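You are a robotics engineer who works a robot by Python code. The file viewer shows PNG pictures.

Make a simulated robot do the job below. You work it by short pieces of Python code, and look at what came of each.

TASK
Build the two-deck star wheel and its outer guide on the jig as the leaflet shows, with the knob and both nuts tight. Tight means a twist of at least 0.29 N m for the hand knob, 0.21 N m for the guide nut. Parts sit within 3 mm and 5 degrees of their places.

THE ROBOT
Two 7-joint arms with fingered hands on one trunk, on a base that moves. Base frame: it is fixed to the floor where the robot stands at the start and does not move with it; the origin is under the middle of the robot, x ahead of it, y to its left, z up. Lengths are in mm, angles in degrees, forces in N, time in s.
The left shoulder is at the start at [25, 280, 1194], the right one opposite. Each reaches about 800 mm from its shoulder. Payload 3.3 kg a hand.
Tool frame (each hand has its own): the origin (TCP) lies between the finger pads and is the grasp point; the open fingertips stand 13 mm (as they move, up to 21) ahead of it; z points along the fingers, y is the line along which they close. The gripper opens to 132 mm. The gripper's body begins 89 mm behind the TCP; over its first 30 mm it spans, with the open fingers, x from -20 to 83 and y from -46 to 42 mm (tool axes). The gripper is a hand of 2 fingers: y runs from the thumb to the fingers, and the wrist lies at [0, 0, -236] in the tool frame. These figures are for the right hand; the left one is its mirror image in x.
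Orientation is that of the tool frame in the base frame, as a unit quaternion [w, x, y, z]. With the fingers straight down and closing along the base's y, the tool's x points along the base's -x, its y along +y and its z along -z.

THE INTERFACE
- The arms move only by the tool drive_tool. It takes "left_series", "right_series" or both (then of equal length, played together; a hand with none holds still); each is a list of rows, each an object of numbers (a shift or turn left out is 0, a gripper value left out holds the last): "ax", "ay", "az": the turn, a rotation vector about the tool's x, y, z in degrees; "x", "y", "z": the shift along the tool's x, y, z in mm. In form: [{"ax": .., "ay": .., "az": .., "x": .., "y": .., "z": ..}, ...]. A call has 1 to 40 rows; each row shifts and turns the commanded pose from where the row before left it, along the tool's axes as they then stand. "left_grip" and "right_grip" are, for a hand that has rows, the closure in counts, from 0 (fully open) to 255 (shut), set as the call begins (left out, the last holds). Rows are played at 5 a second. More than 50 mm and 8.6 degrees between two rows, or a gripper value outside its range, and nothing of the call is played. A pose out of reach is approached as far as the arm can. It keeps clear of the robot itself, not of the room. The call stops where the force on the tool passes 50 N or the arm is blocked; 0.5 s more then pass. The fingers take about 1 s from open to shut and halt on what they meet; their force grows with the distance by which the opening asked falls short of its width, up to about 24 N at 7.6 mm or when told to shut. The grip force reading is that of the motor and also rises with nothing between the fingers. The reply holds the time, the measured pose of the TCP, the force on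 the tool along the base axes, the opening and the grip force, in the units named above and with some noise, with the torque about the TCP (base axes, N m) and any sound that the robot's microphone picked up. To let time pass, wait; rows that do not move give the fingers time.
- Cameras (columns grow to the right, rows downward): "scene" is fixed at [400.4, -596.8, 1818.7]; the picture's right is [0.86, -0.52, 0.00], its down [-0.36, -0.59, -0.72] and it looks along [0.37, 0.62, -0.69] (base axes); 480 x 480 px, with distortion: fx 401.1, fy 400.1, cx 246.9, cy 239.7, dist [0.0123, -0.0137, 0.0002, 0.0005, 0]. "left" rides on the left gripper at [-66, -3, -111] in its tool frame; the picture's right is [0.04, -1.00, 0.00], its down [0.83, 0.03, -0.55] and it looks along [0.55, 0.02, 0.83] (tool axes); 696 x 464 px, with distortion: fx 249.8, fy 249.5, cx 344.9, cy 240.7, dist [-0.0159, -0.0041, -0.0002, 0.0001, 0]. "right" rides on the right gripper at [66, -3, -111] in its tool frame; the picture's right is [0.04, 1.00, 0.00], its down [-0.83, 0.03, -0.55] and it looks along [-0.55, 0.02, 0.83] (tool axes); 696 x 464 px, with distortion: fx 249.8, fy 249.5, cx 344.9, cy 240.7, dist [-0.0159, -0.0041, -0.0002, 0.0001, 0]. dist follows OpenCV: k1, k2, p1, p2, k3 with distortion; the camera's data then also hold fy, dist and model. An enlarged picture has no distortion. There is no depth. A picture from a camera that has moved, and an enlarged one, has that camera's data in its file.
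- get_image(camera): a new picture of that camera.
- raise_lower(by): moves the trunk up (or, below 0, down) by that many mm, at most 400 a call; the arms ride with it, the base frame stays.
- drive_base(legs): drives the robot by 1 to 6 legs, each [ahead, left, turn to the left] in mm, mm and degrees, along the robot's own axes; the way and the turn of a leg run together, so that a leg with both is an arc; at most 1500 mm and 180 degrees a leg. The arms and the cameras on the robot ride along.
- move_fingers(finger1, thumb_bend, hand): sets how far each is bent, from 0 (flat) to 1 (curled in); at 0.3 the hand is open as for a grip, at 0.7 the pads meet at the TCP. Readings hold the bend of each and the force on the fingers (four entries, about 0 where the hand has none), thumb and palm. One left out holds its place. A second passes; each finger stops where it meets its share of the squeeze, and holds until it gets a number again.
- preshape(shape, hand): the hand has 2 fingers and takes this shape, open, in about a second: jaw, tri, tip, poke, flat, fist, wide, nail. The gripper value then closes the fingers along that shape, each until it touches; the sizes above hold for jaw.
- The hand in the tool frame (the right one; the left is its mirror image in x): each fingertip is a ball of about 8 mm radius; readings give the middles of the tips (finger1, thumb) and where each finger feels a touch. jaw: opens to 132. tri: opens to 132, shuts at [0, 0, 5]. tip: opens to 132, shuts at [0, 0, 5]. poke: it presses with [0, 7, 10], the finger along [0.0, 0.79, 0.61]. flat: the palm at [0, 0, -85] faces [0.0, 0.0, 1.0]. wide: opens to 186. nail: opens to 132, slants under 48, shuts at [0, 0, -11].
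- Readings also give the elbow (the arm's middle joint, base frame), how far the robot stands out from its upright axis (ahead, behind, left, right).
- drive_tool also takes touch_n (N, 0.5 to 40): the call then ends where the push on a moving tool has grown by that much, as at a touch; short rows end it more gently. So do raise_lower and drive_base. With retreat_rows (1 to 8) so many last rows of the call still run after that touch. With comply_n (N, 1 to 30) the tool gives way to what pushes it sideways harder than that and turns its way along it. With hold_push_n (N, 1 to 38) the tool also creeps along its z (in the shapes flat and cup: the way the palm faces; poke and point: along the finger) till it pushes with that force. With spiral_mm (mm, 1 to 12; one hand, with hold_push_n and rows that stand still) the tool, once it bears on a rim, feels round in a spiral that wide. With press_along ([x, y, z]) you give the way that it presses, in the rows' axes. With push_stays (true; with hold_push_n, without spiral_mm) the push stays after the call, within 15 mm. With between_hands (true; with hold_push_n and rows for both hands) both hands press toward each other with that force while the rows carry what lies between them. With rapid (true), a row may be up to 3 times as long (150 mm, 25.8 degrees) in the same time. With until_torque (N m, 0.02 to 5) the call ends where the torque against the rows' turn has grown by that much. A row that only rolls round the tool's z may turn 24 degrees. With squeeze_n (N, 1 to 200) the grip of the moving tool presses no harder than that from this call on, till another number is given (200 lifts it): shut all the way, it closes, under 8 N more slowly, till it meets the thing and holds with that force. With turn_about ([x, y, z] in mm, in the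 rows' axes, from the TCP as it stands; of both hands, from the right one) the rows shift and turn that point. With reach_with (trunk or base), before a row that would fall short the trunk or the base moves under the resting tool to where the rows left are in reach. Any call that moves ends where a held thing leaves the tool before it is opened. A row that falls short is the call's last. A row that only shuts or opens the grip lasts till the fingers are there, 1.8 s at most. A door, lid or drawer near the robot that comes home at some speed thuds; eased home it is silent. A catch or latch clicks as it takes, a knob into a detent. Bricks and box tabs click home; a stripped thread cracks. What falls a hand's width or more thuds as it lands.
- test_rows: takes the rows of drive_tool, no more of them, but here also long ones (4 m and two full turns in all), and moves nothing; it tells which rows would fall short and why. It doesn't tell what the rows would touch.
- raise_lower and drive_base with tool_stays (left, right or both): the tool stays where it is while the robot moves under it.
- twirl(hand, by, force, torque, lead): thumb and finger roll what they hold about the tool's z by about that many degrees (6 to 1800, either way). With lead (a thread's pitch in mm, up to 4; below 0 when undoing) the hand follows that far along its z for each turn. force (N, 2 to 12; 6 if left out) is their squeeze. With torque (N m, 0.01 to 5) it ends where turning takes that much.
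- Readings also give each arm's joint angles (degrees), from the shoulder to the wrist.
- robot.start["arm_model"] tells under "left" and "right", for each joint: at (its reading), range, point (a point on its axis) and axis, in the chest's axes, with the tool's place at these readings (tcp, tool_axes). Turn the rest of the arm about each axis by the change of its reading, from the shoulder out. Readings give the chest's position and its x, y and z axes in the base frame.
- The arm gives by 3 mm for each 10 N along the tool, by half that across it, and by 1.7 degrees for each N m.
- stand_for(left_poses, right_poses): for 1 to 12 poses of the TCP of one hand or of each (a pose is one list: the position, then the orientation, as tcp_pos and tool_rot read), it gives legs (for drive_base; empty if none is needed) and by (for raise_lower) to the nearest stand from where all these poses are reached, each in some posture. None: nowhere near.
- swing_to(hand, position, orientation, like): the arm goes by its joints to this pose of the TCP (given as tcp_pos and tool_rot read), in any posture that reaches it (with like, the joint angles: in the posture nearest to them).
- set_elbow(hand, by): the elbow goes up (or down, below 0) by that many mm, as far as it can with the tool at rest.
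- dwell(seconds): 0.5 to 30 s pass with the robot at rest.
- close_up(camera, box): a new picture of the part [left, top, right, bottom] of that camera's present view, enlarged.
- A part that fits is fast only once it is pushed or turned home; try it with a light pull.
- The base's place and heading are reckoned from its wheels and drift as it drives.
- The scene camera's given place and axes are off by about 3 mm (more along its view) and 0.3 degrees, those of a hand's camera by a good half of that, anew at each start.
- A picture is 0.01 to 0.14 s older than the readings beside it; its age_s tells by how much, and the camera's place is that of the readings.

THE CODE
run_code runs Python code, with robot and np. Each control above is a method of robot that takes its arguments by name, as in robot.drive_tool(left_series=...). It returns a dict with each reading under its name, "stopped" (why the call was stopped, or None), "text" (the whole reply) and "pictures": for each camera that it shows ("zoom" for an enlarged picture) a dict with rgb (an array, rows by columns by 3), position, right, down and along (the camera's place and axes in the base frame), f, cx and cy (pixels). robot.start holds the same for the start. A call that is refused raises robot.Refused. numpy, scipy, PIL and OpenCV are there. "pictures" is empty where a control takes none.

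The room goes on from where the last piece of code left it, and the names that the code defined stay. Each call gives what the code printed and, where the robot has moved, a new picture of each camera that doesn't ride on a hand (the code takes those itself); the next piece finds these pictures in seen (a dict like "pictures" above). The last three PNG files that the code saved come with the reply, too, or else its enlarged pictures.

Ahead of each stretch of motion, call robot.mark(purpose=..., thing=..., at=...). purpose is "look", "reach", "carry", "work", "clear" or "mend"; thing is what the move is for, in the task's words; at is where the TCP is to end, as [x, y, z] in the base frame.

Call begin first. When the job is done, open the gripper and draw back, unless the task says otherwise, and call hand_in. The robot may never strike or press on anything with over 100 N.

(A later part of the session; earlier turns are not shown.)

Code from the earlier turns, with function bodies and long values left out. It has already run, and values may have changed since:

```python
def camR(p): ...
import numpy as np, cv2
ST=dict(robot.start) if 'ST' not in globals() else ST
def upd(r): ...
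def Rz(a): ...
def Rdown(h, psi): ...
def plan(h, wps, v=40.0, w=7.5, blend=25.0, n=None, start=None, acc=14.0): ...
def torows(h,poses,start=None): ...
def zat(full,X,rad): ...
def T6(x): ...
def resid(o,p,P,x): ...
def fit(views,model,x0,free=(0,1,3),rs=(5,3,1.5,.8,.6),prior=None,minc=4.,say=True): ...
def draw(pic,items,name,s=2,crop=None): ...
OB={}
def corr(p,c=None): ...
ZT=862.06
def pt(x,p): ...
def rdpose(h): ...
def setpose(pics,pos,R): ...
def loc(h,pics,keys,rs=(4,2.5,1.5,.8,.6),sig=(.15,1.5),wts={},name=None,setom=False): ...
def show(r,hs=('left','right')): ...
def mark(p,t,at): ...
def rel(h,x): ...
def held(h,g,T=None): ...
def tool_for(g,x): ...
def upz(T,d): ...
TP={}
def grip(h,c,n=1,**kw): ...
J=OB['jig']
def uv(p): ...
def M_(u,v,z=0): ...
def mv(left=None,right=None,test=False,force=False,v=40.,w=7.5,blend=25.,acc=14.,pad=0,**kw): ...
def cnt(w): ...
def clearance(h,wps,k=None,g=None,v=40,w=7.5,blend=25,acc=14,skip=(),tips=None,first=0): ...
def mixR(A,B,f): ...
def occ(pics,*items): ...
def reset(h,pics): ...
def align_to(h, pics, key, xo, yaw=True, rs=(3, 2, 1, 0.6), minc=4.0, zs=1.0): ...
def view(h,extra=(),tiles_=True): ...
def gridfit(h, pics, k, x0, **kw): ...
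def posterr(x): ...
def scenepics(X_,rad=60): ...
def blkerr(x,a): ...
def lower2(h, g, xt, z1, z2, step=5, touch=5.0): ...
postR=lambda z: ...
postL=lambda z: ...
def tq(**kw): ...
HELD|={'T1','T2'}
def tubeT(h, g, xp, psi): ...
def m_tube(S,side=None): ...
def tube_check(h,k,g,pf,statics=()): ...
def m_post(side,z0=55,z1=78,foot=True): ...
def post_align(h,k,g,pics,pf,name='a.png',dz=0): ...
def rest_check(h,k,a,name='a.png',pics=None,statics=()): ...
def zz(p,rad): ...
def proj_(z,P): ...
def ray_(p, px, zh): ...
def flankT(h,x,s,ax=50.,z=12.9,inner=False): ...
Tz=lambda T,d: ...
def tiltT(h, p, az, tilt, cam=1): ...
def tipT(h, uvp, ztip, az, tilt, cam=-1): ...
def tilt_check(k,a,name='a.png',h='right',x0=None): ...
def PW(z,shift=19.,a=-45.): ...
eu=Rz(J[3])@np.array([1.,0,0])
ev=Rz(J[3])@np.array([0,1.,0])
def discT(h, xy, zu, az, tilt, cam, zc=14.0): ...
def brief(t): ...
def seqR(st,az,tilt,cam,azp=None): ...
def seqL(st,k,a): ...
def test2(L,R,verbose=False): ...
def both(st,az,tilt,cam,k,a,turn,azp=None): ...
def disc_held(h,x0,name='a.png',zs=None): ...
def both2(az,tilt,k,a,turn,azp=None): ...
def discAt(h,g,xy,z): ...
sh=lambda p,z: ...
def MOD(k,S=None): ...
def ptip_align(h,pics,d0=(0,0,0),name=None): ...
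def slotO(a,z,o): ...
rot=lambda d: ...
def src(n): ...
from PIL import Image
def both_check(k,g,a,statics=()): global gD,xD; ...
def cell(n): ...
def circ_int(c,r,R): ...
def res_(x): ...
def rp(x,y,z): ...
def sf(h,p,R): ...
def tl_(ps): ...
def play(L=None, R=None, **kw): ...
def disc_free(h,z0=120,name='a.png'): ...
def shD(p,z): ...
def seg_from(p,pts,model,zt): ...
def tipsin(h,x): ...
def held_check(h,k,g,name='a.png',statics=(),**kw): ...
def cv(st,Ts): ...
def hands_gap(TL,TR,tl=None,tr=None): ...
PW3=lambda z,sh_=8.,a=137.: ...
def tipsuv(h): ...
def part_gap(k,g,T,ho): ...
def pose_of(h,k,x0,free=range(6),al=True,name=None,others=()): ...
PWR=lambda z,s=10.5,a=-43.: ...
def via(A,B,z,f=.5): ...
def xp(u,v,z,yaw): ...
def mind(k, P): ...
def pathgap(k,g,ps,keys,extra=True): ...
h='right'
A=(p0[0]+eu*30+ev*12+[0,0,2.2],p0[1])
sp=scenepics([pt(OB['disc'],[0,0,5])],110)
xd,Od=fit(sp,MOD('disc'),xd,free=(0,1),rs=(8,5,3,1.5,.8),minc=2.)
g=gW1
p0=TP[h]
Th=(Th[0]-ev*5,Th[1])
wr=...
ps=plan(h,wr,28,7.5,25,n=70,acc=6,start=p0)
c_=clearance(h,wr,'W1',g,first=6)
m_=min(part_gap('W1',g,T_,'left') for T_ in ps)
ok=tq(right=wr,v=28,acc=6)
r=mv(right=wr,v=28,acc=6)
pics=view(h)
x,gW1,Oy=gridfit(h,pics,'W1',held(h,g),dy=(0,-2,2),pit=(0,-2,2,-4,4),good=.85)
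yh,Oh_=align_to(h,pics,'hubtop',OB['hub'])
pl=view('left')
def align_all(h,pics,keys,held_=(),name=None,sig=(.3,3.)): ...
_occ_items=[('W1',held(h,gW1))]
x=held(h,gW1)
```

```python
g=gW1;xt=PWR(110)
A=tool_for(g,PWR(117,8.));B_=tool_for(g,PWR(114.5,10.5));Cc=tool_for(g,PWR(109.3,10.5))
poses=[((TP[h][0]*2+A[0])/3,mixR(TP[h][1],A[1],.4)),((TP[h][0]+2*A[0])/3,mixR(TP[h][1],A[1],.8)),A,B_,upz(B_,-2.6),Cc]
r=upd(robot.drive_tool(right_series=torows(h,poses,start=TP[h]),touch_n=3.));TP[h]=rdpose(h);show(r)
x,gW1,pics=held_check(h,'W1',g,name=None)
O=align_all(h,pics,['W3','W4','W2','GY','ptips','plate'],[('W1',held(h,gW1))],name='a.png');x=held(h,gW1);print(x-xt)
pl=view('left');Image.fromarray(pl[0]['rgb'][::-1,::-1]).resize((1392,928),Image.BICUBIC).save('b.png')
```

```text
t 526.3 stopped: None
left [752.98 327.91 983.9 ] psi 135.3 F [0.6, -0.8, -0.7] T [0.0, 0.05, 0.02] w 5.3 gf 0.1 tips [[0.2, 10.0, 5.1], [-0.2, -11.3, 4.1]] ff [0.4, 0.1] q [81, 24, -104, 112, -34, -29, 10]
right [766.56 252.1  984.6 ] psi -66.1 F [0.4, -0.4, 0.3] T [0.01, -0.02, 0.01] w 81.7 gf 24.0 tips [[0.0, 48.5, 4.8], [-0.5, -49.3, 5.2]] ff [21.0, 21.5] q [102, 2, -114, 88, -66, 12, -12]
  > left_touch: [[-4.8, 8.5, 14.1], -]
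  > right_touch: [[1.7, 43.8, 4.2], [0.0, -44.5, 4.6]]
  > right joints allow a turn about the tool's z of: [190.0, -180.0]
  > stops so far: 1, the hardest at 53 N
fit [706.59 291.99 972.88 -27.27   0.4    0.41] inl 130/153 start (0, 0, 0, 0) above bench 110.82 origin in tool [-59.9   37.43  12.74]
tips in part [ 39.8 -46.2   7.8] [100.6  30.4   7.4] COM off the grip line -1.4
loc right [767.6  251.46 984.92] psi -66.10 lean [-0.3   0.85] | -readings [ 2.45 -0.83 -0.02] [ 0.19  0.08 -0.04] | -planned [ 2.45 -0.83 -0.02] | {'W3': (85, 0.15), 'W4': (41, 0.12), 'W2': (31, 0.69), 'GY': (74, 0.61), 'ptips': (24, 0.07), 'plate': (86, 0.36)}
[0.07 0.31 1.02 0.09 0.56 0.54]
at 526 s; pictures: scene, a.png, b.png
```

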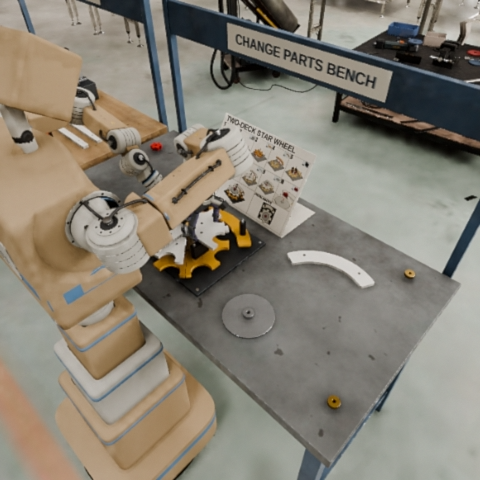

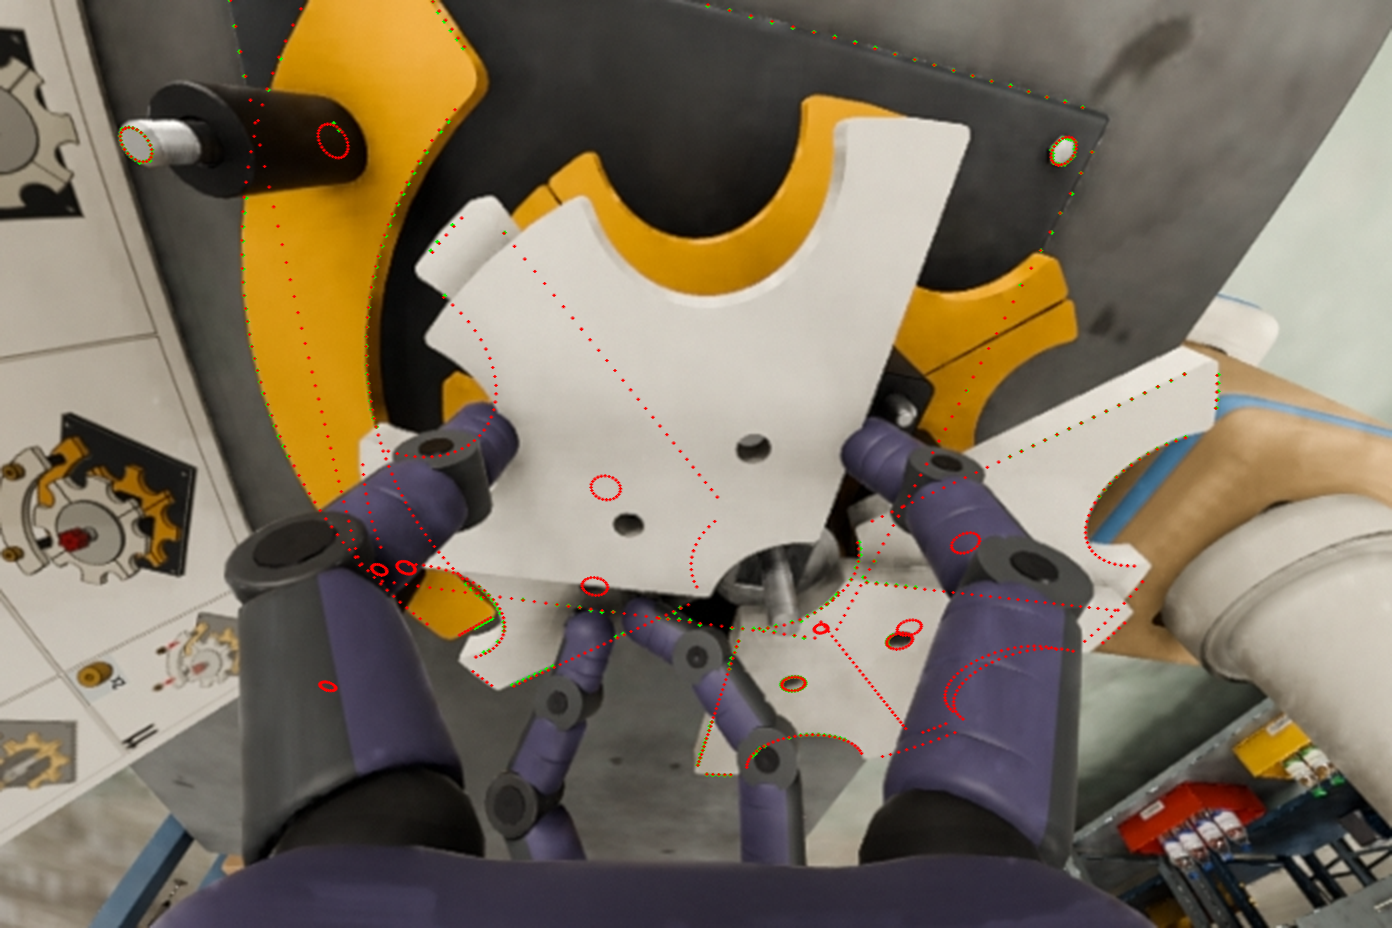

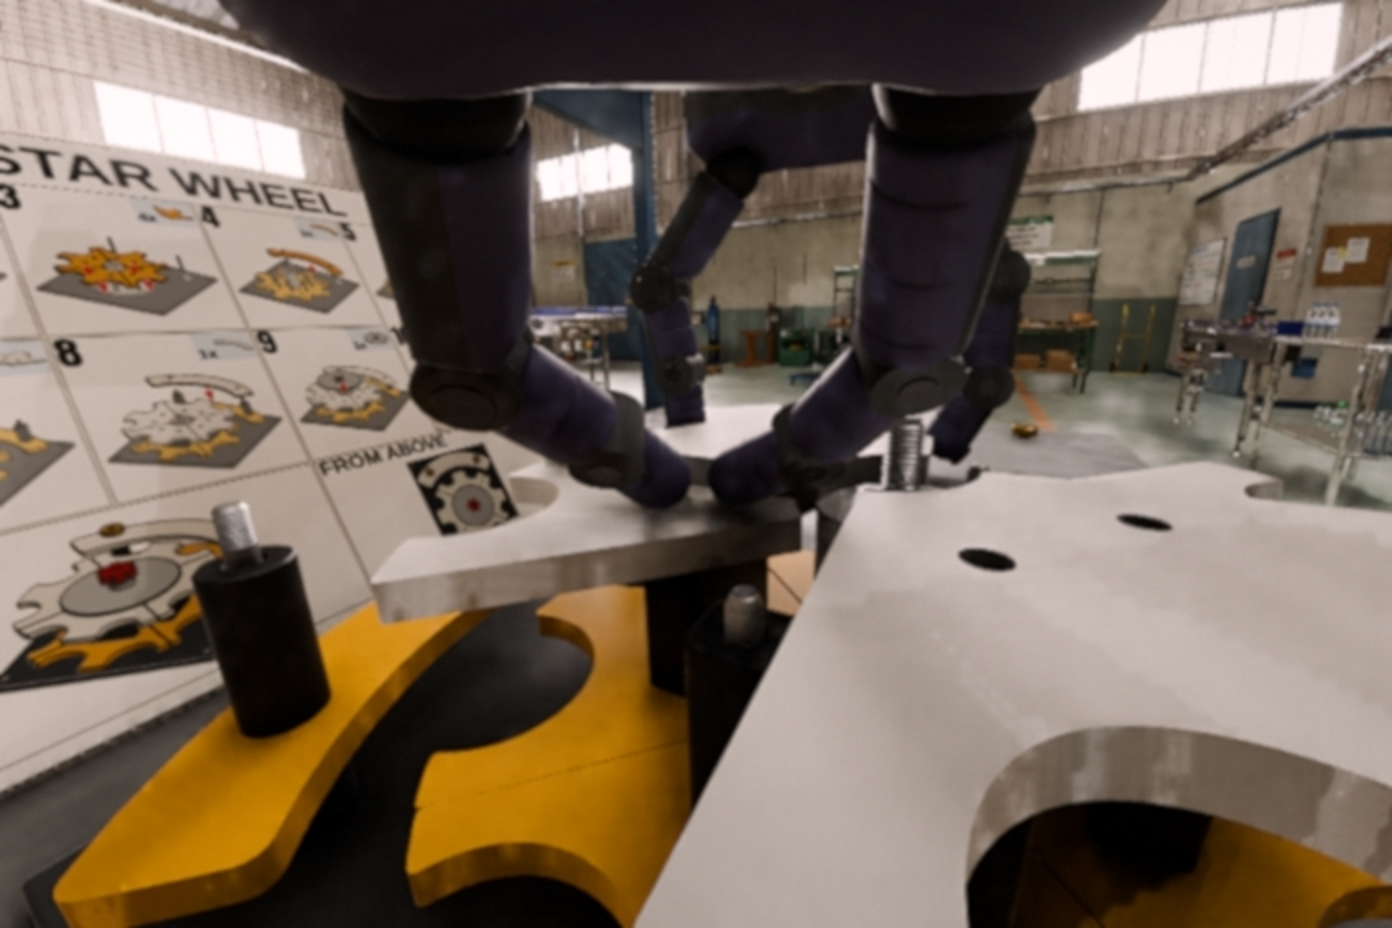

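```python
mark('clear','white segment',upz(TP[h],40)[0])
r=grip(h,cnt(97),n=3);TP[h]=rdpose(h);HELD.discard('W1')
def parts_now(h,ks,name=None,statics=('GY','ptips','plate'),occl=()):
    pics=view(h);reset(h,pics);occ(pics,*[(k,OB[k]) for k in list(ks)+list(occl)]);O=loc(h,pics,list(statics),rs=(3,2,1.2,.8,.6),sig=(.3,3.));res={}
    for k in ks:
        occ(pics,*[(s,OB[s]) for s in list(ks)+list(occl) if s!=k and OB[s][2]>OB[k][2]+4])
        x,O=fit(pics,MOD(k),OB[k],free=range(6),rs=(2.5,1.5,.8,.6),say=False,prior={0:2,1:2,2:3,3:2,4:5,5:3});n=(np.abs(resid(O[0],corr(pics[0]),MOD(k)[0],x))<.2).sum();print(k,'inl',n,(x-OB[k]).round(1));res[k]=x
    if name:draw(pics[0],[(MOD(k),res[k]) for k in ks],name,s=2)
    return res,pics
OB['W1']=xt.copy()
r1,pics=parts_now(h,['W1','W2','W3','W4'])
TP['left']=rdpose('left');T=upz(TP['left'],3.4)
r=play([upz(T,-1.7),T,T,T],None)
r2,pics=parts_now(h,['W1','W2','W3','W4'],name='a.png');print(r2['W1']-r1['W1'])
pl=view('left');Image.fromarray(pl[0]['rgb'][::-1,::-1]).resize((1392,928),Image.BICUBIC).save('b.png')
```

```text
t 527.7 stopped: None
right [766.37 252.5  984.2 ] psi -66.1 F [0.4, 0.6, -0.8] T [0.03, 0.01, 0.02] w 98.0 gf 0.0 tips [[0.4, 56.9, 5.2], [-0.6, -56.9, 5.5]] ff [0.0, 0.1] q [102, 1, -114, 88, -66, 12, -12]
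  > left_mean force: [0.17, 0.08, 0.72]
  > left_touch: [[-4.9, 7.9, 14.0], -]
  > right_mean force: [0.08, 0.25, 0.14]
  > right joints allow a turn about the tool's z of: [190.0, -180.0]
  > stops so far: 1, the hardest at 53 N
loc right [768.11 252.29 983.98] psi -66.16 lean [-0.43  0.74] | -readings [ 3.15 -0.42 -0.55] [ 0.11  0.22 -0.11] | -planned [ 3.15 -0.42 -0.55] | {'GY': (72, 0.27), 'ptips': (24, 0.06), 'plate': (60, 0.17)}
W1 inl 168 [ 0.8  0.7  0.5 -0.   0.6 -0. ]
W2 inl 43 [ 1.4  0.3  0.4 -0.3  0.5  0. ]
W3 inl 77 [ 1.2  0.   0.2 -0.1  0.2 -0.2]
W4 inl 37 [ 0.7 -0.4 -0.2 -0.4  0.3  0.2]
t 528.7 stopped: None
left [753.09 328.5  987.7 ] psi 135.3 F [-0.1, -0.6, -0.3] T [-0.01, -0.02, -0.01] w 4.3 gf 0.0 tips [[0.6, 9.5, 5.8], [-0.2, -11.3, 4.1]] ff [0.0, 0.0] q [81, 24, -104, 113, -34, -29, 11]
right [766.47 252.5  984.2 ] psi -66.1 F [0.8, -0.6, 0.4] T [0.0, -0.01, -0.01] w 98.0 gf 0.0 tips [[0.4, 56.9, 5.2], [-0.6, -56.9, 5.5]] ff [0.1, 0.0] q [102, 1, -114, 88, -66, 12, -12]
  > left_mean force: [-0.09, -0.28, 0.01]
  > right_mean force: [0.22, -0.56, 0.47]
  > left joints allow a turn about the tool's z of: [200.0, -180.0]
  > stops so far: 1, the hardest at 53 N
loc right [767.89 252.02 983.82] psi -66.11 lean [-0.2   0.73] | -readings [ 2.82 -0.65 -0.71] [ 0.09 -0.01 -0.05] | -planned [ 2.82 -0.65 -0.71] | {'GY': (77, 0.3), 'ptips': (24, 0.07), 'plate': (62, 0.64)}
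W1 inl 171 [ 0.5  0.4  0.1  0.   0.4 -0.1]
W2 inl 43 [ 1.3  0.2  0.  -0.   0.6 -0. ]
W3 inl 73 [ 1.  -0.4 -0.  -0.   0.5 -0.3]
W4 inl 37 [ 0.4 -0.6 -0.7 -0.3  0.5  0.2]
[-0.31 -0.28 -0.42  0.06 -0.19 -0.08]
at 529 s; pictures: scene, a.png, b.png
```

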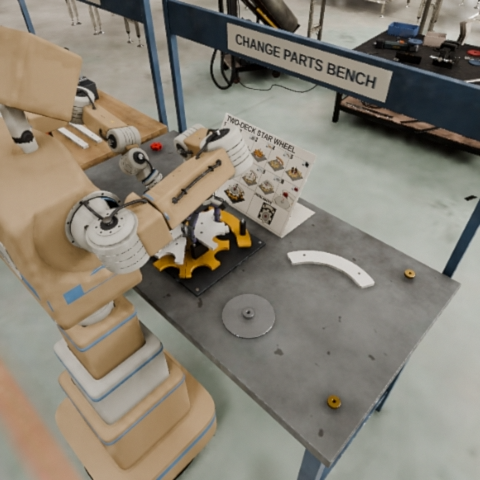

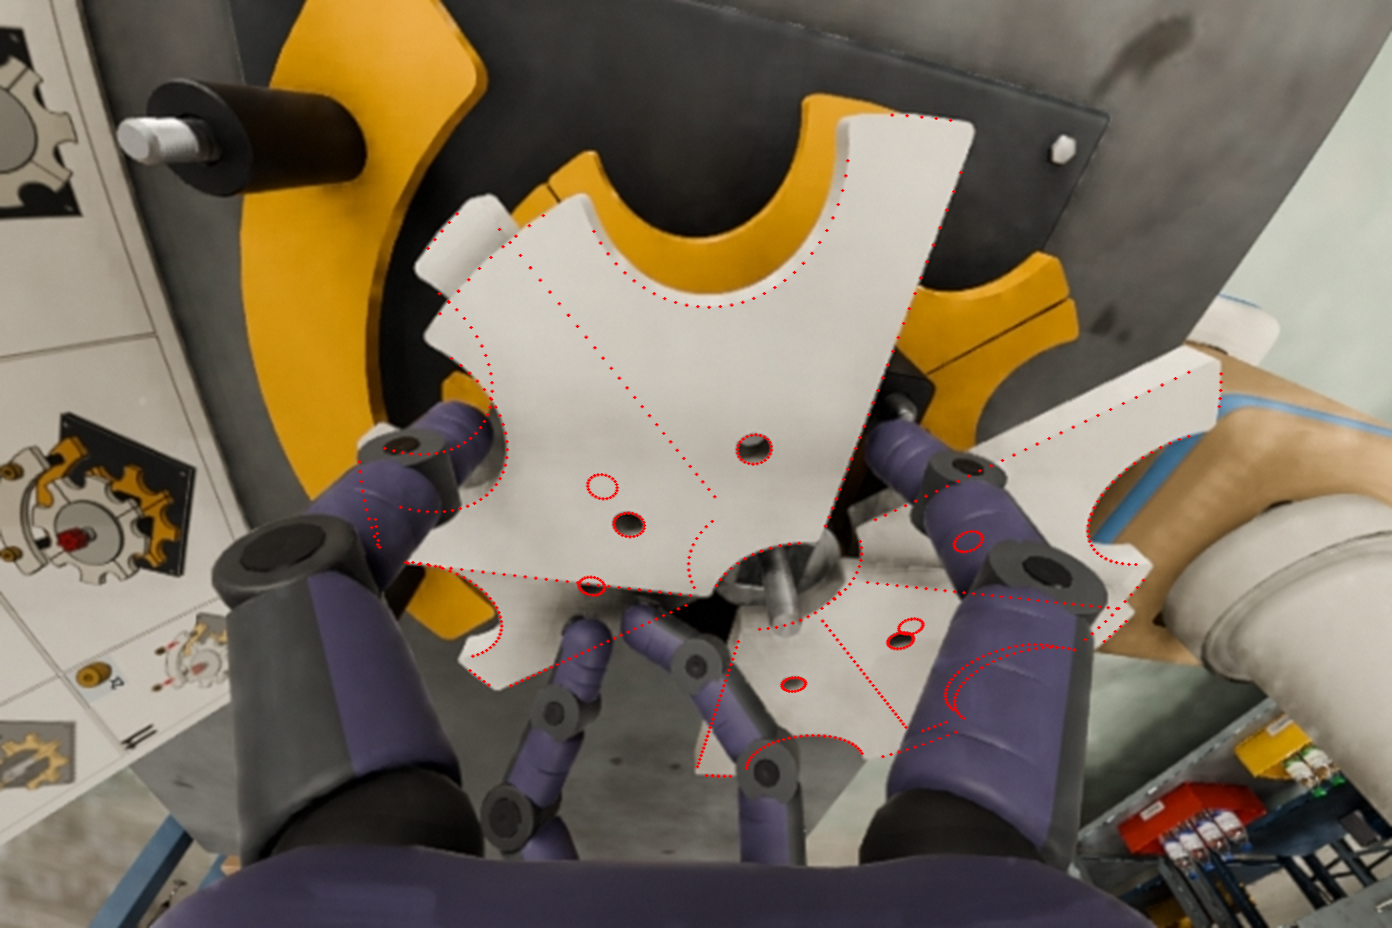

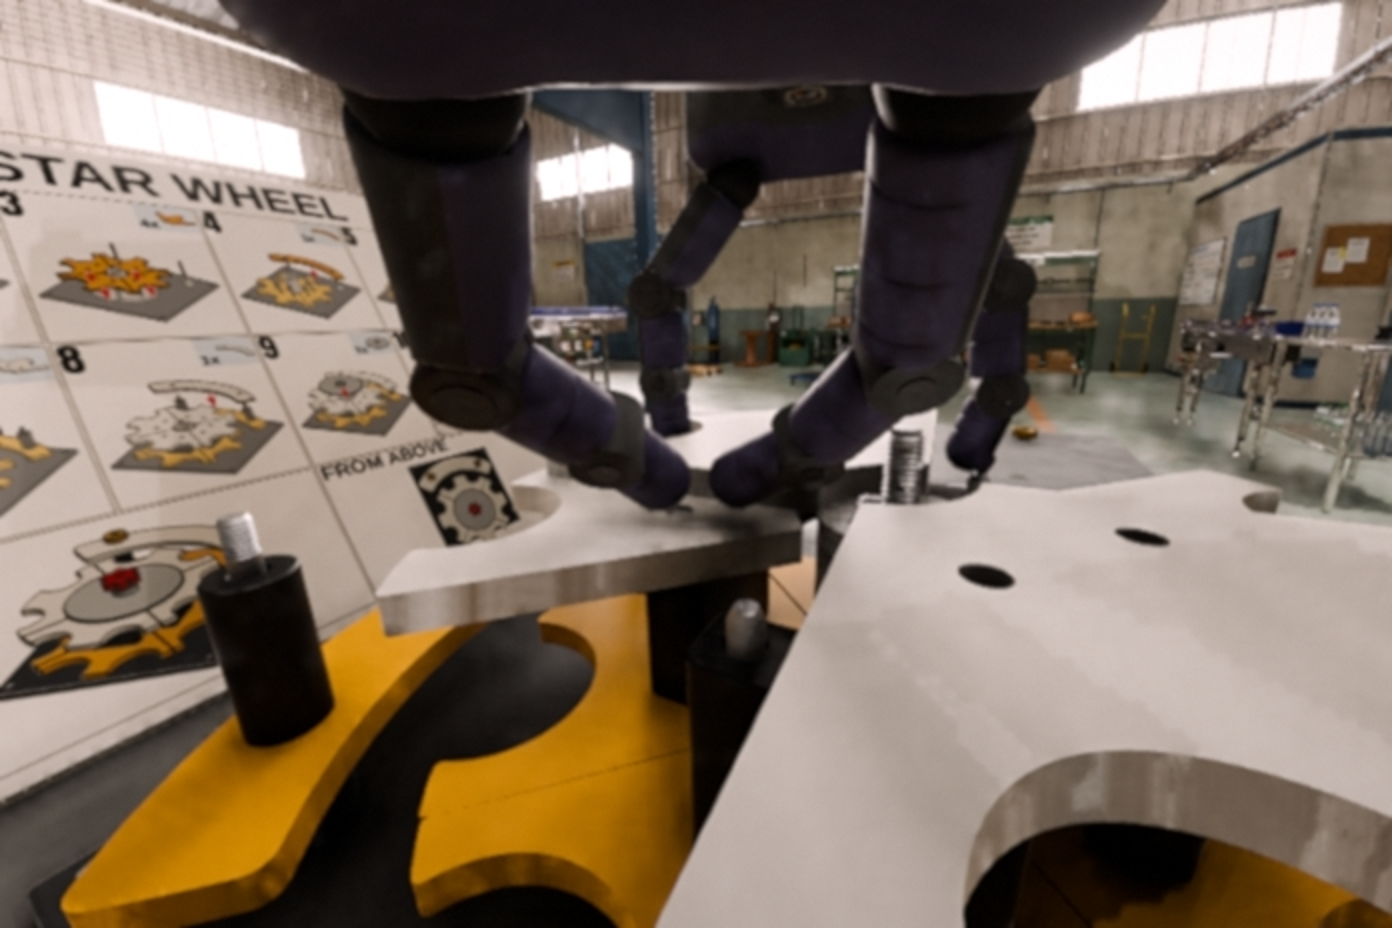

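```python
OB['W1']=r2['W1'].copy();OB['W1'][:2]-=[.5,0];OB['W1'][2]=ZT+110;OB['W1'][4:]=0
TP['left']=rdpose('left');TP['right']=rdpose('right');pL,pR=TP['left'],TP['right']
RLv=Rdown('left',J[3]+132);LW=(M_(-95,165,175),RLv)
wl=[(pL[0]+Rz(J[3]+110)@[12,0,26],pL[1]),(M_(-25,105,178),mixR(pL[1],RLv,.55)),LW]
RDv=Rdown('right',J[3]-90);DP=(np.r_[OB['disc'][:2],ZT+5.35+12.7],RDv)
wr=[upz(pR,44),(M_(15,-160,160),mixR(pR[1],RDv,.6)),(M_(-36,-290,100),RDv),upz(DP,34)]
n=max(len(plan('left',wl,30,8,14,acc=7,start=pL)),len(plan('right',wr,30,8,14,acc=7,start=pR)))
PL=plan('left',wl,30,8,14,n=n,acc=7,start=pL);PR=plan('right',wr,30,8,14,n=n,acc=7,start=pR)
print(n,min(hands_gap(a,b) for a,b in zip(PL,PR)),[(round(np.linalg.norm(p[:2]-pR[0][:2]),1),round(p[2]-ZT)) for p,R in PR[:7]],[(uv(p).round(),round(p[2]-ZT)) for p,R in PL[:7]])
c1=clearance('left',wl,first=10,blend=14);c2=clearance('right',wr,first=10,blend=14);assert min(c1,c2)>12
mark('reach','disc',DP[0])
r=play(PL,PR)
def disc_see(h,x0,name='a.png',free=(0,1,2),prior={2:1.5}):
    pics=view(h);reset(h,pics);occ(pics);z=zat(pics[0],pt(x0,[0,0,14]),40);setpose([z],pics[0]['position'],camR(pics[0]));z['caps']=pics[0]['caps'];pp=[pics[0],z]
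    x,O=fit(pp,MOD('disc'),x0,free=free,rs=(3,2,1,.6,.4),prior=prior)
    R_,t_=T6(x);Q=[R_.T@(TP[h][0]+TP[h][1]@np.array(t)-t_) for t in ST[h+'_fingertips']];c=TP[h][1].T@(pt(x,[0,0,13])-TP[h][0])
    print('boss centre in the tool frame',c.round(2),'tips over the underside',[round(q[2],1) for q in Q])
    if name:draw(z,[(MOD('disc'),x,O[1])],name,s=1.6)
    return x,pp
xd,pp=disc_see('right',OB['disc']);print(xd-OB['disc'])
```

```text
17 60.017642990818416 [(np.float64(0.0), 125), (np.float64(0.0), 135), (np.float64(0.0), 152), (np.float64(8.3), 166), (np.float64(36.5), 164), (np.float64(65.4), 163), (np.float64(94.3), 161)] [(array([45., 32.]), 127), (array([44., 34.]), 131), (array([43., 37.]), 139), (array([41., 42.]), 148), (array([33., 50.]), 155), (array([21., 62.]), 160), (array([ 7., 75.]), 165)]
clearance {'fingers': (22.7, 'W2', 10)}
clearance {'fingers': (27.4, 'W1', 10)}
t 533.1 stopped: None
left [ 581.3  419.4 1036.9] psi 147.4 F [-0.2, -0.5, -0.3] T [0.02, 0.02, 0.0] w 4.0 gf 0.1 tips [[0.8, 8.9, 5.7], [-0.2, -11.3, 4.1]] ff [0.0, 0.0] q [110, 13, -103, 133, -70, 8, 71]
right [758.86 -19.   914.6 ] psi -74.7 F [0.2, 0.1, -0.2] T [0.01, 0.03, -0.01] w 98.0 gf 0.1 tips [[0.0, 55.6, 5.2], [-0.6, -56.9, 5.5]] ff [0.1, 0.0] q [95, 52, -122, 118, -63, -11, -27]
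  > left joints allow a turn about the tool's z of: [240.0, -100.0]
  > right joints allow a turn about the tool's z of: [200.0, -150.0]
  > stops so far: 1, the hardest at 53 N
fit [756.96 -17.92 861.94   0.     0.     0.  ] n 140/150 inl 83 med 0.209
boss centre in the tool frame [-1.32  0.29 40.03] tips over the underside [np.float64(47.7), np.float64(47.6)]
Traceback (most recent call last):
  File "code275", line 20, in <module>
    xd,pp=disc_see('right',OB['disc']);print(xd-OB['disc'])
          ~~~~~~~~^^^^^^^^^^^^^^^^^^^^
  File "code275", line 18, in disc_see
    if name:draw(z,[(MOD('disc'),x,O[1])],name,s=1.6)
                                   ~^^^
IndexError: list index out of range
at 533 s; pictures: scene, 6465_zoom.png, 6466_zoom.png, 6467_zoom.png
```

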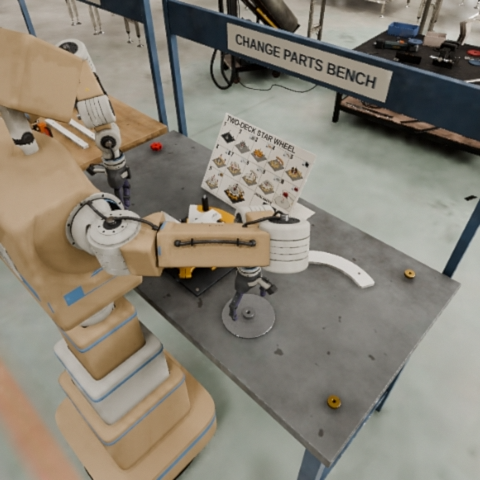

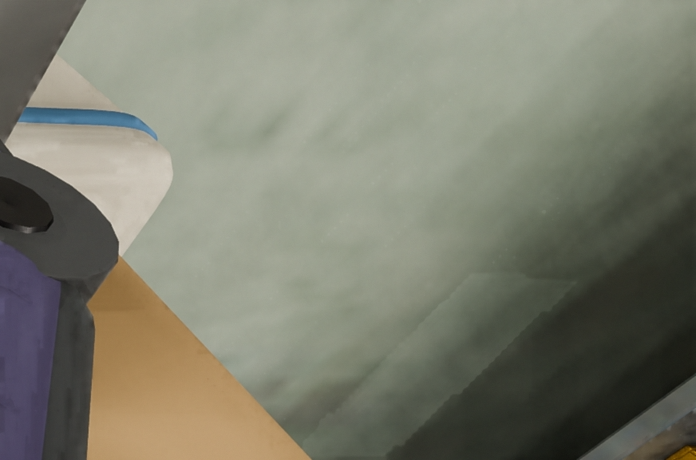

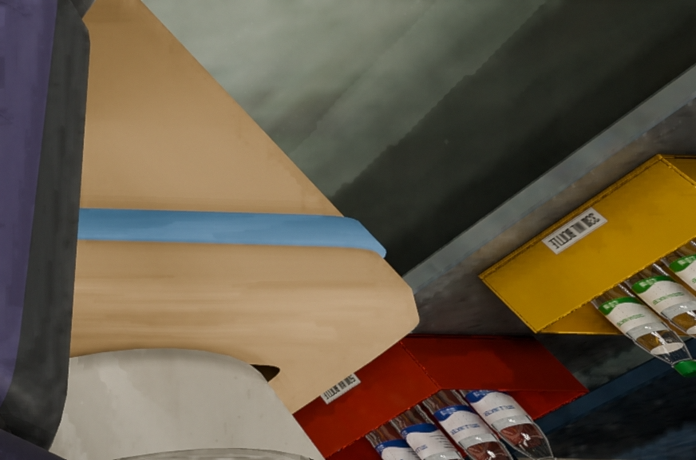

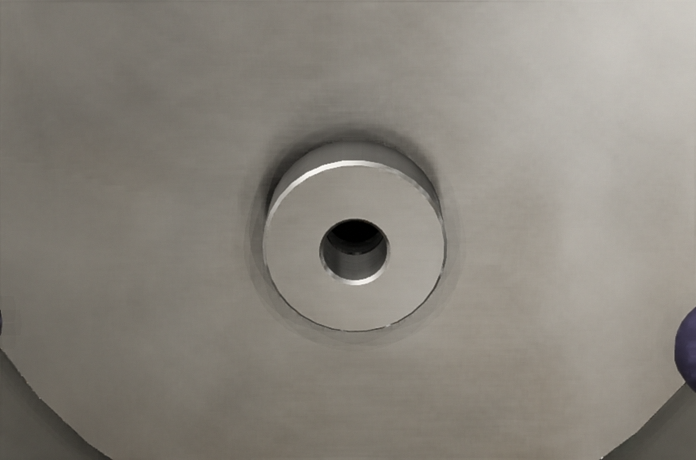

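```python
def disc_see(h,x0,name='a.png',free=(0,1,2),prior={2:1.5},rad=40):
    pics=view(h);reset(h,pics);occ(pics);z=zat(pics[0],pt(x0,[0,0,14]),rad);setpose([z],pics[0]['position'],camR(pics[0]));z['caps']=pics[0]['caps'];pics.append(z)
    x,O=fit(pics,MOD('disc'),x0,free=free,rs=(3,2,1,.6,.4),prior=prior)
    R_,t_=T6(x);Q=[R_.T@(TP[h][0]+TP[h][1]@np.array(t)-t_) for t in ST[h+'_fingertips']];c=TP[h][1].T@(pt(x,[0,0,13])-TP[h][0])
    print('boss centre in the tool frame',c.round(2),'tips over the underside',[round(float(q[2]),1) for q in Q])
    if name:draw(z,[(MOD('disc'),x,O[0])],name,s=1.6)
    return x,pics
h='right';xd,pp=disc_see(h,OB['disc'],name=None)
DP=(np.r_[xd[:2],xd[2]+5.35+12.7],RDv)
r=mv(right=[upz(DP,16),upz(DP,3)],v=7,acc=3,blend=8,right_grip=cnt(46))
xd,pp=disc_see(h,xd)
```

```text
fit [756.73 -17.77 862.02   0.     0.     0.  ] n 140/150 inl 106 med 0.119
boss centre in the tool frame [-1.52  0.47 39.94] tips over the underside [47.7, 47.5]
7 rows t 534.9 stopped: None
right [757.05 -19.16 882.8 ] psi -74.6 F [1.2, 0.0, -0.7] T [0.02, 0.02, -0.04] w 45.8 gf 0.0 tips [[-1.2, 30.8, 5.2], [-0.2, -30.8, 4.1]] ff [0.1, 0.0] q [90, 50, -123, 114, -59, -14, -30]
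  > right joints allow a turn about the tool's z of: [200.0, -140.0]
  > stops so far: 1, the hardest at 53 N
fit [757.64 -18.83 862.59   0.     0.     0.  ] n 133/150 inl 103 med 0.131
boss centre in the tool frame [-0.41 -0.86  7.94] tips over the underside [15.8, 16.8]
at 535 s; pictures: scene, a.png
```

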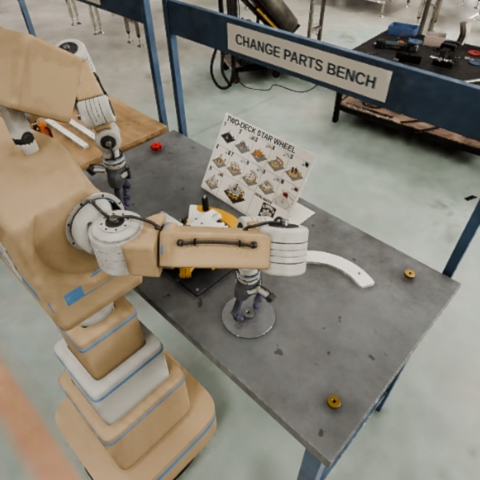

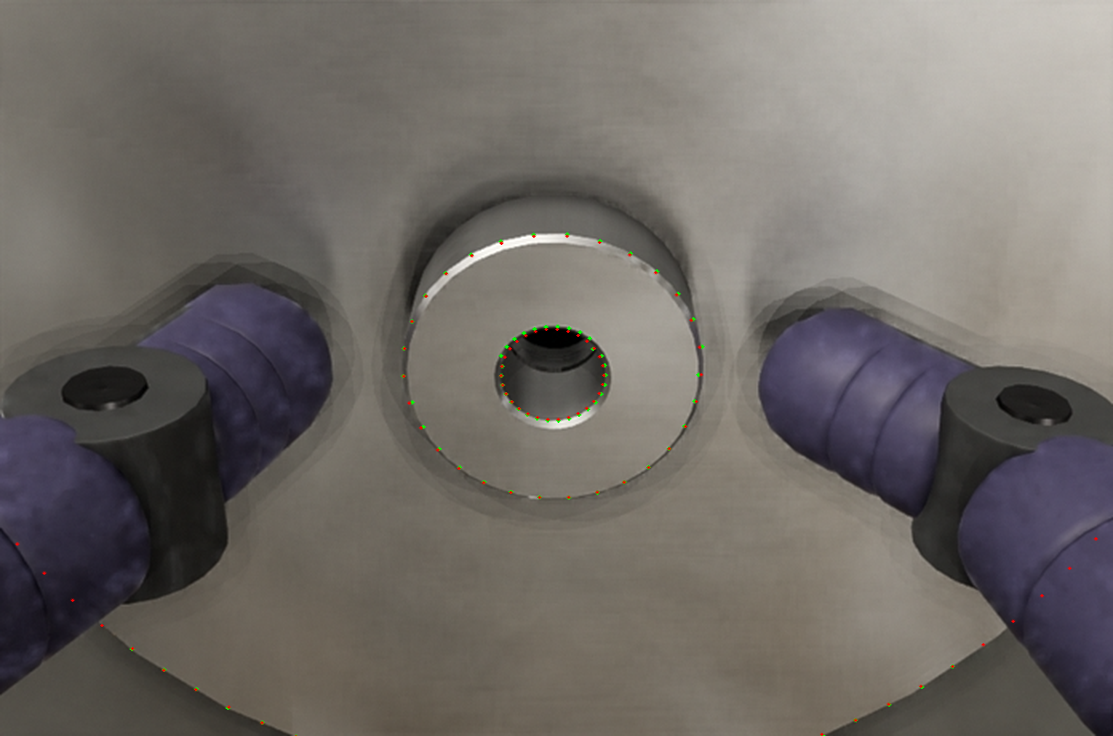

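```python
DP=(np.r_[xd[:2],xd[2]+5.35+12.7],TP[h][1]);A=(DP[0]*[1,1,0]+TP[h][0]*[0,0,1],DP[1])
r=play(None,[upz((.5*(A[0]+TP[h][0]),A[1]),-1.7),upz(DP,-.7)])
r=grip(h,255,n=5,hold_push_n=4)
if ST[h+'_grip_force']<21:r=grip(h,255)
xd,pp=disc_see(h,xd,free=(0,1,2,4,5));gD=rel(h,xd);g0_=gD;print(gD[1])
```

```text
t 535.5 stopped: None
left [ 581.2  419.4 1037.1] psi 147.4 F [-0.4, 0.2, 1.1] T [-0.01, -0.01, 0.0] w 4.0 gf 0.1 tips [[0.8, 8.9, 5.7], [-0.2, -11.3, 4.1]] ff [0.1, 0.0] q [110, 13, -103, 133, -70, 8, 71]
right [758.98 -18.1  881.5 ] psi -74.6 F [-0.6, -0.7, 4.3] T [-0.03, 0.16, 0.02] w 46.6 gf 0.0 tips [[-1.2, 30.8, 5.2], [-0.2, -30.8, 4.1]] ff [4.8, 0.1] q [89, 50, -123, 113, -59, -13, -30]
  > right_touch: [[0.1, 31.2, 13.7], -]
  > right joints allow a turn about the tool's z of: [200.0, -140.0]
  > stops so far: 1, the hardest at 53 N
t 537.2 stopped: None
right [758.41 -16.49 879.2 ] psi -74.6 F [0.6, 0.8, 0.4] T [0.02, -0.02, 0.03] w 28.0 gf 10.6 tips [[-0.2, 21.9, 4.1], [0.0, -19.0, 3.9]] ff [16.4, 18.8] q [89, 50, -123, 114, -58, -14, -30]
  > left_mean force: [-0.05, -0.1, 0.13]
  > right_mean force: [-0.58, -0.02, 2.67]
  > right_touch: [[1.0, 18.1, 4.1], [2.7, -14.7, 3.9]]
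  > right joints allow a turn about the tool's z of: [200.0, -140.0]
  > stops so far: 1, the hardest at 53 N
t 537.6 stopped: None
right [758.21 -16.79 879.3 ] psi -74.6 F [-0.9, 0.4, 1.7] T [0.01, 0.03, 0.0] w 28.7 gf 11.1 tips [[0.0, 21.9, 4.4], [-0.1, -20.2, 4.0]] ff [11.7, 10.4] q [89, 50, -123, 113, -59, -14, -30]
  > left_mean force: [0.11, 0.48, -0.15]
  > right_mean force: [-0.42, 0.84, 0.9]
  > right_touch: [[1.2, 18.2, 5.8], [1.5, -15.6, 5.4]]
  > right joints allow a turn about the tool's z of: [200.0, -140.0]
  > stops so far: 1, the hardest at 53 N
fit [757.58 -19.02 861.09   0.     0.11   0.14] n 124/150 inl 97 med 0.106
boss centre in the tool frame [1.61 0.23 5.35] tips over the underside [13.9, 14.3]
[ 1.56  0.23 18.35]
at 538 s; pictures: scene, a.png
```

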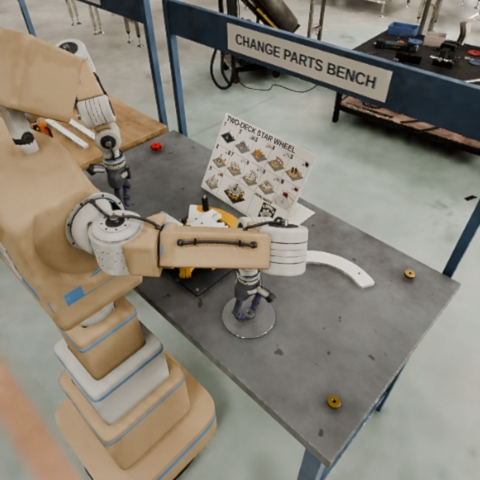

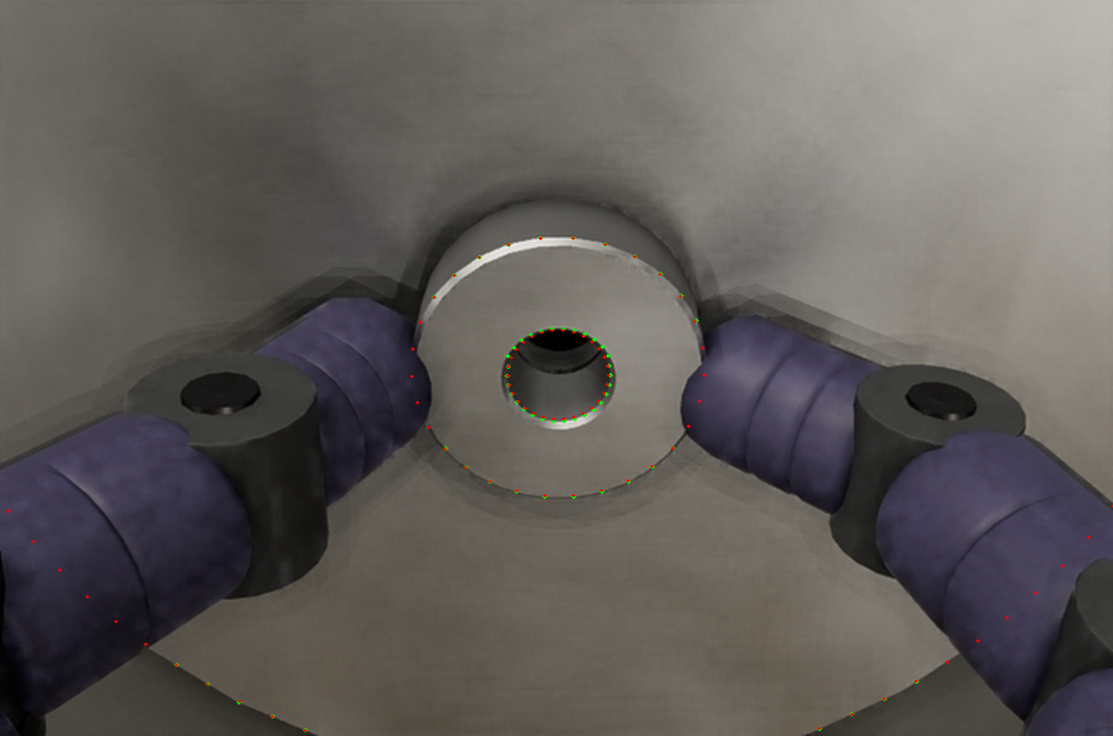

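```python
mark('mend','disc',TP[h][0])
p0=TP[h];A=(p0[0]+p0[1]@np.array([1.3,0,0]),p0[1])
r=play(None,[p0,p0,A,A,A],right_grip=cnt(38))
xd,pp=disc_see(h,xd,free=(0,1,2,4,5))
```

```text
t 539.6 stopped: None
left [ 581.3  419.3 1037. ] psi 147.4 F [0.8, 0.8, -0.1] T [0.03, -0.02, 0.03] w 4.0 gf 0.0 tips [[0.8, 8.9, 5.7], [-0.2, -11.3, 4.1]] ff [0.0, 0.0] q [110, 13, -103, 133, -70, 8, 71]
right [758.97 -18.6  879.8 ] psi -74.7 F [-0.4, 1.1, 2.3] T [-0.03, 0.06, 0.01] w 37.9 gf 0.0 tips [[-0.3, 26.4, 4.9], [0.2, -24.8, 5.0]] ff [2.6, 0.0] q [89, 50, -123, 113, -59, -14, -30]
  > left_mean force: [0.13, 0.1, 0.08]
  > right_mean force: [0.02, 0.5, 2.54]
  > right_touch: [[-0.2, 25.7, 13.6], -]
  > right joints allow a turn about the tool's z of: [200.0, -140.0]
  > stops so far: 1, the hardest at 53 N
fit [758.26 -18.95 861.85   0.     0.03   0.14] n 132/150 inl 99 med 0.120
boss centre in the tool frame [0.75 0.15 5.47] tips over the underside [13.6, 13.4]
at 540 s; pictures: scene, a.png
```

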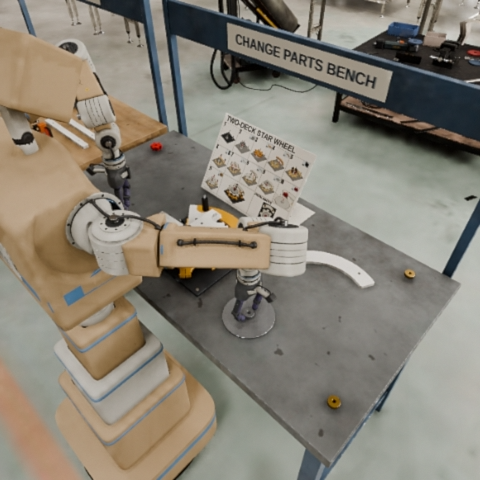

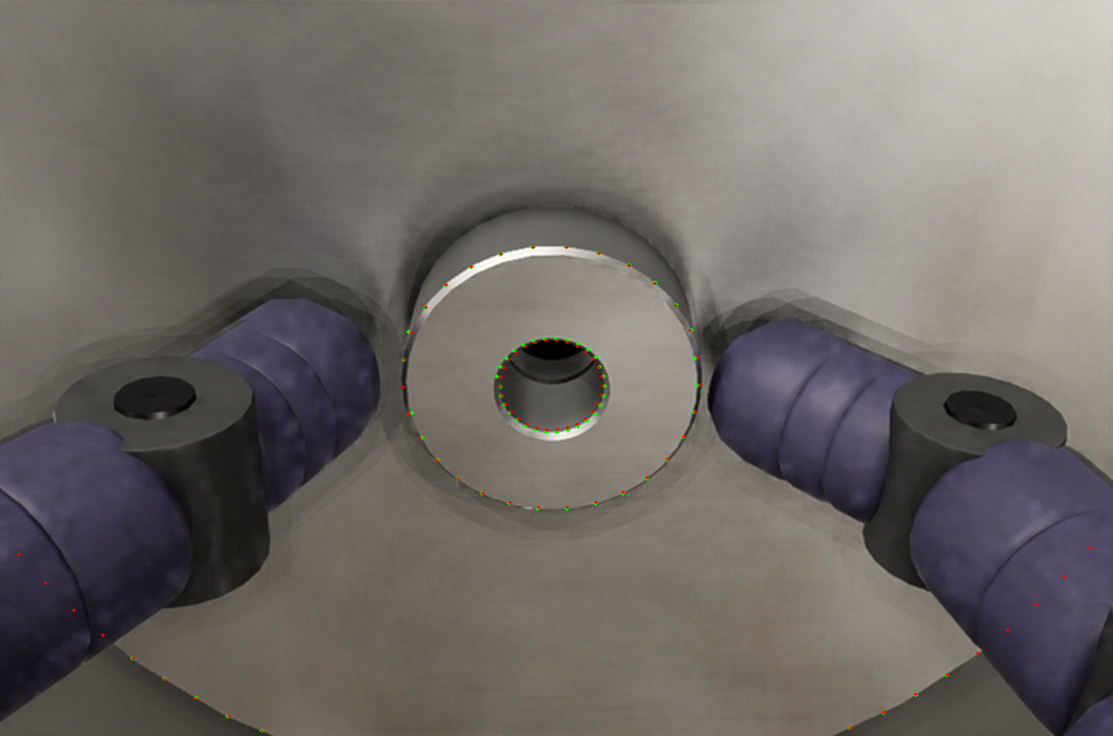

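```python
p0=TP[h];A=(p0[0]+p0[1]@np.array([.9,0,.3]),p0[1])
r=play(None,[A,A])
r=grip(h,255)
if ST[h+'_grip_force']<21:r=grip(h,255)
xd,pp=disc_see(h,xd,free=(0,1,2,4,5));gD=rel(h,xd);g0_=gD;print(gD[1])
```

```text
t 540.3 stopped: None
left [ 581.3  419.3 1037. ] psi 147.4 F [-0.8, -0.6, 0.3] T [-0.03, 0.01, -0.03] w 4.0 gf 0.0 tips [[0.8, 8.9, 5.7], [-0.2, -11.3, 4.1]] ff [0.1, 0.0] q [110, 13, -103, 133, -70, 8, 71]
right [759.16 -18.91 881.  ] psi -74.6 F [0.5, 1.0, 2.3] T [0.01, 0.08, -0.03] w 37.3 gf 0.2 tips [[0.6, 27.3, 5.1], [0.3, -23.7, 4.0]] ff [2.1, 0.0] q [89, 50, -123, 113, -59, -13, -31]
  > right_touch: [[0.3, 26.9, 14.1], -]
  > right joints allow a turn about the tool's z of: [200.0, -140.0]
  > stops so far: 1, the hardest at 53 N
t 541.2 stopped: None
right [759.05 -19.2  881.3 ] psi -74.6 F [-0.8, 0.3, 3.6] T [0.0, 0.04, 0.0] w 28.3 gf 23.9 tips [[0.3, 23.6, 4.5], [-0.1, -20.6, 4.8]] ff [6.6, 6.2] q [89, 50, -123, 113, -59, -13, -31]
  > left_mean force: [0.02, 0.09, -0.2]
  > right_mean force: [-0.81, 0.29, 4.02]
  > right_touch: [[1.4, 20.0, 7.5], [-0.1, -16.4, 7.8]]
  > right joints allow a turn about the tool's z of: [200.0, -140.0]
  > stops so far: 1, the hardest at 53 N
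fit [757.12 -19.14 862.63   0.     0.05   0.28] n 123/150 inl 95 med 0.123
boss centre in the tool frame [-0.05  0.78  6.09] tips over the underside [14.7, 14.2]
[-0.11  0.75 19.09]
at 541 s; pictures: scene, a.png
```

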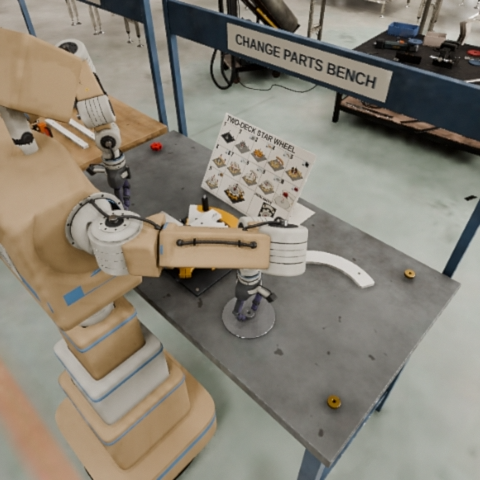

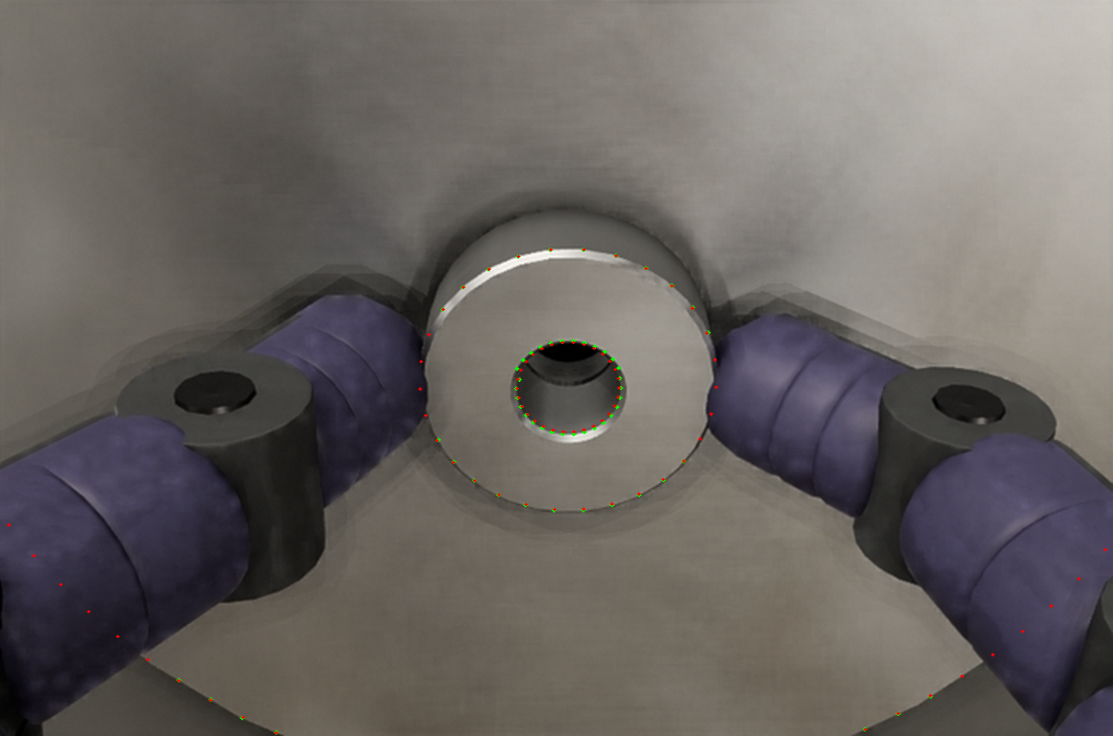

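```python
r=grip(h,255,n=4,hold_push_n=4);TP[h]=rdpose(h)
print(ST['right_finger forces'],ST['right_bend'])
xd,pp=disc_see(h,xd,free=(0,1,2,4,5));gD=rel(h,xd);g0_=gD;print(gD[1])
```

```text
t 542.2 stopped: None
right [759.26 -18.81 880.5 ] psi -74.7 F [0.8, 1.3, 4.6] T [0.0, 0.01, -0.04] w 28.4 gf 23.9 tips [[-0.2, 22.7, 3.8], [-0.5, -19.5, 4.1]] ff [24.4, 24.2] q [89, 50, -123, 113, -58, -13, -31]
  > left_mean force: [0.13, -0.05, -0.12]
  > right_mean force: [0.33, 1.48, 3.48]
  > right_touch: [[1.2, 18.8, 6.3], [-0.3, -14.3, 4.4]]
  > right joints allow a turn about the tool's z of: [210.0, -140.0]
  > stops so far: 1, the hardest at 53 N
[24.4, 0.0, 0.0, 0.0, 24.2, 0.0] [0.61, 0.63]
fit [757.85 -20.33 862.21   0.     0.09   0.17] n 122/150 inl 92 med 0.117
boss centre in the tool frame [0.42 1.23 5.18] tips over the underside [14.4, 14.1]
[ 0.37  1.23 18.18]
at 542 s; pictures: scene, a.png
```

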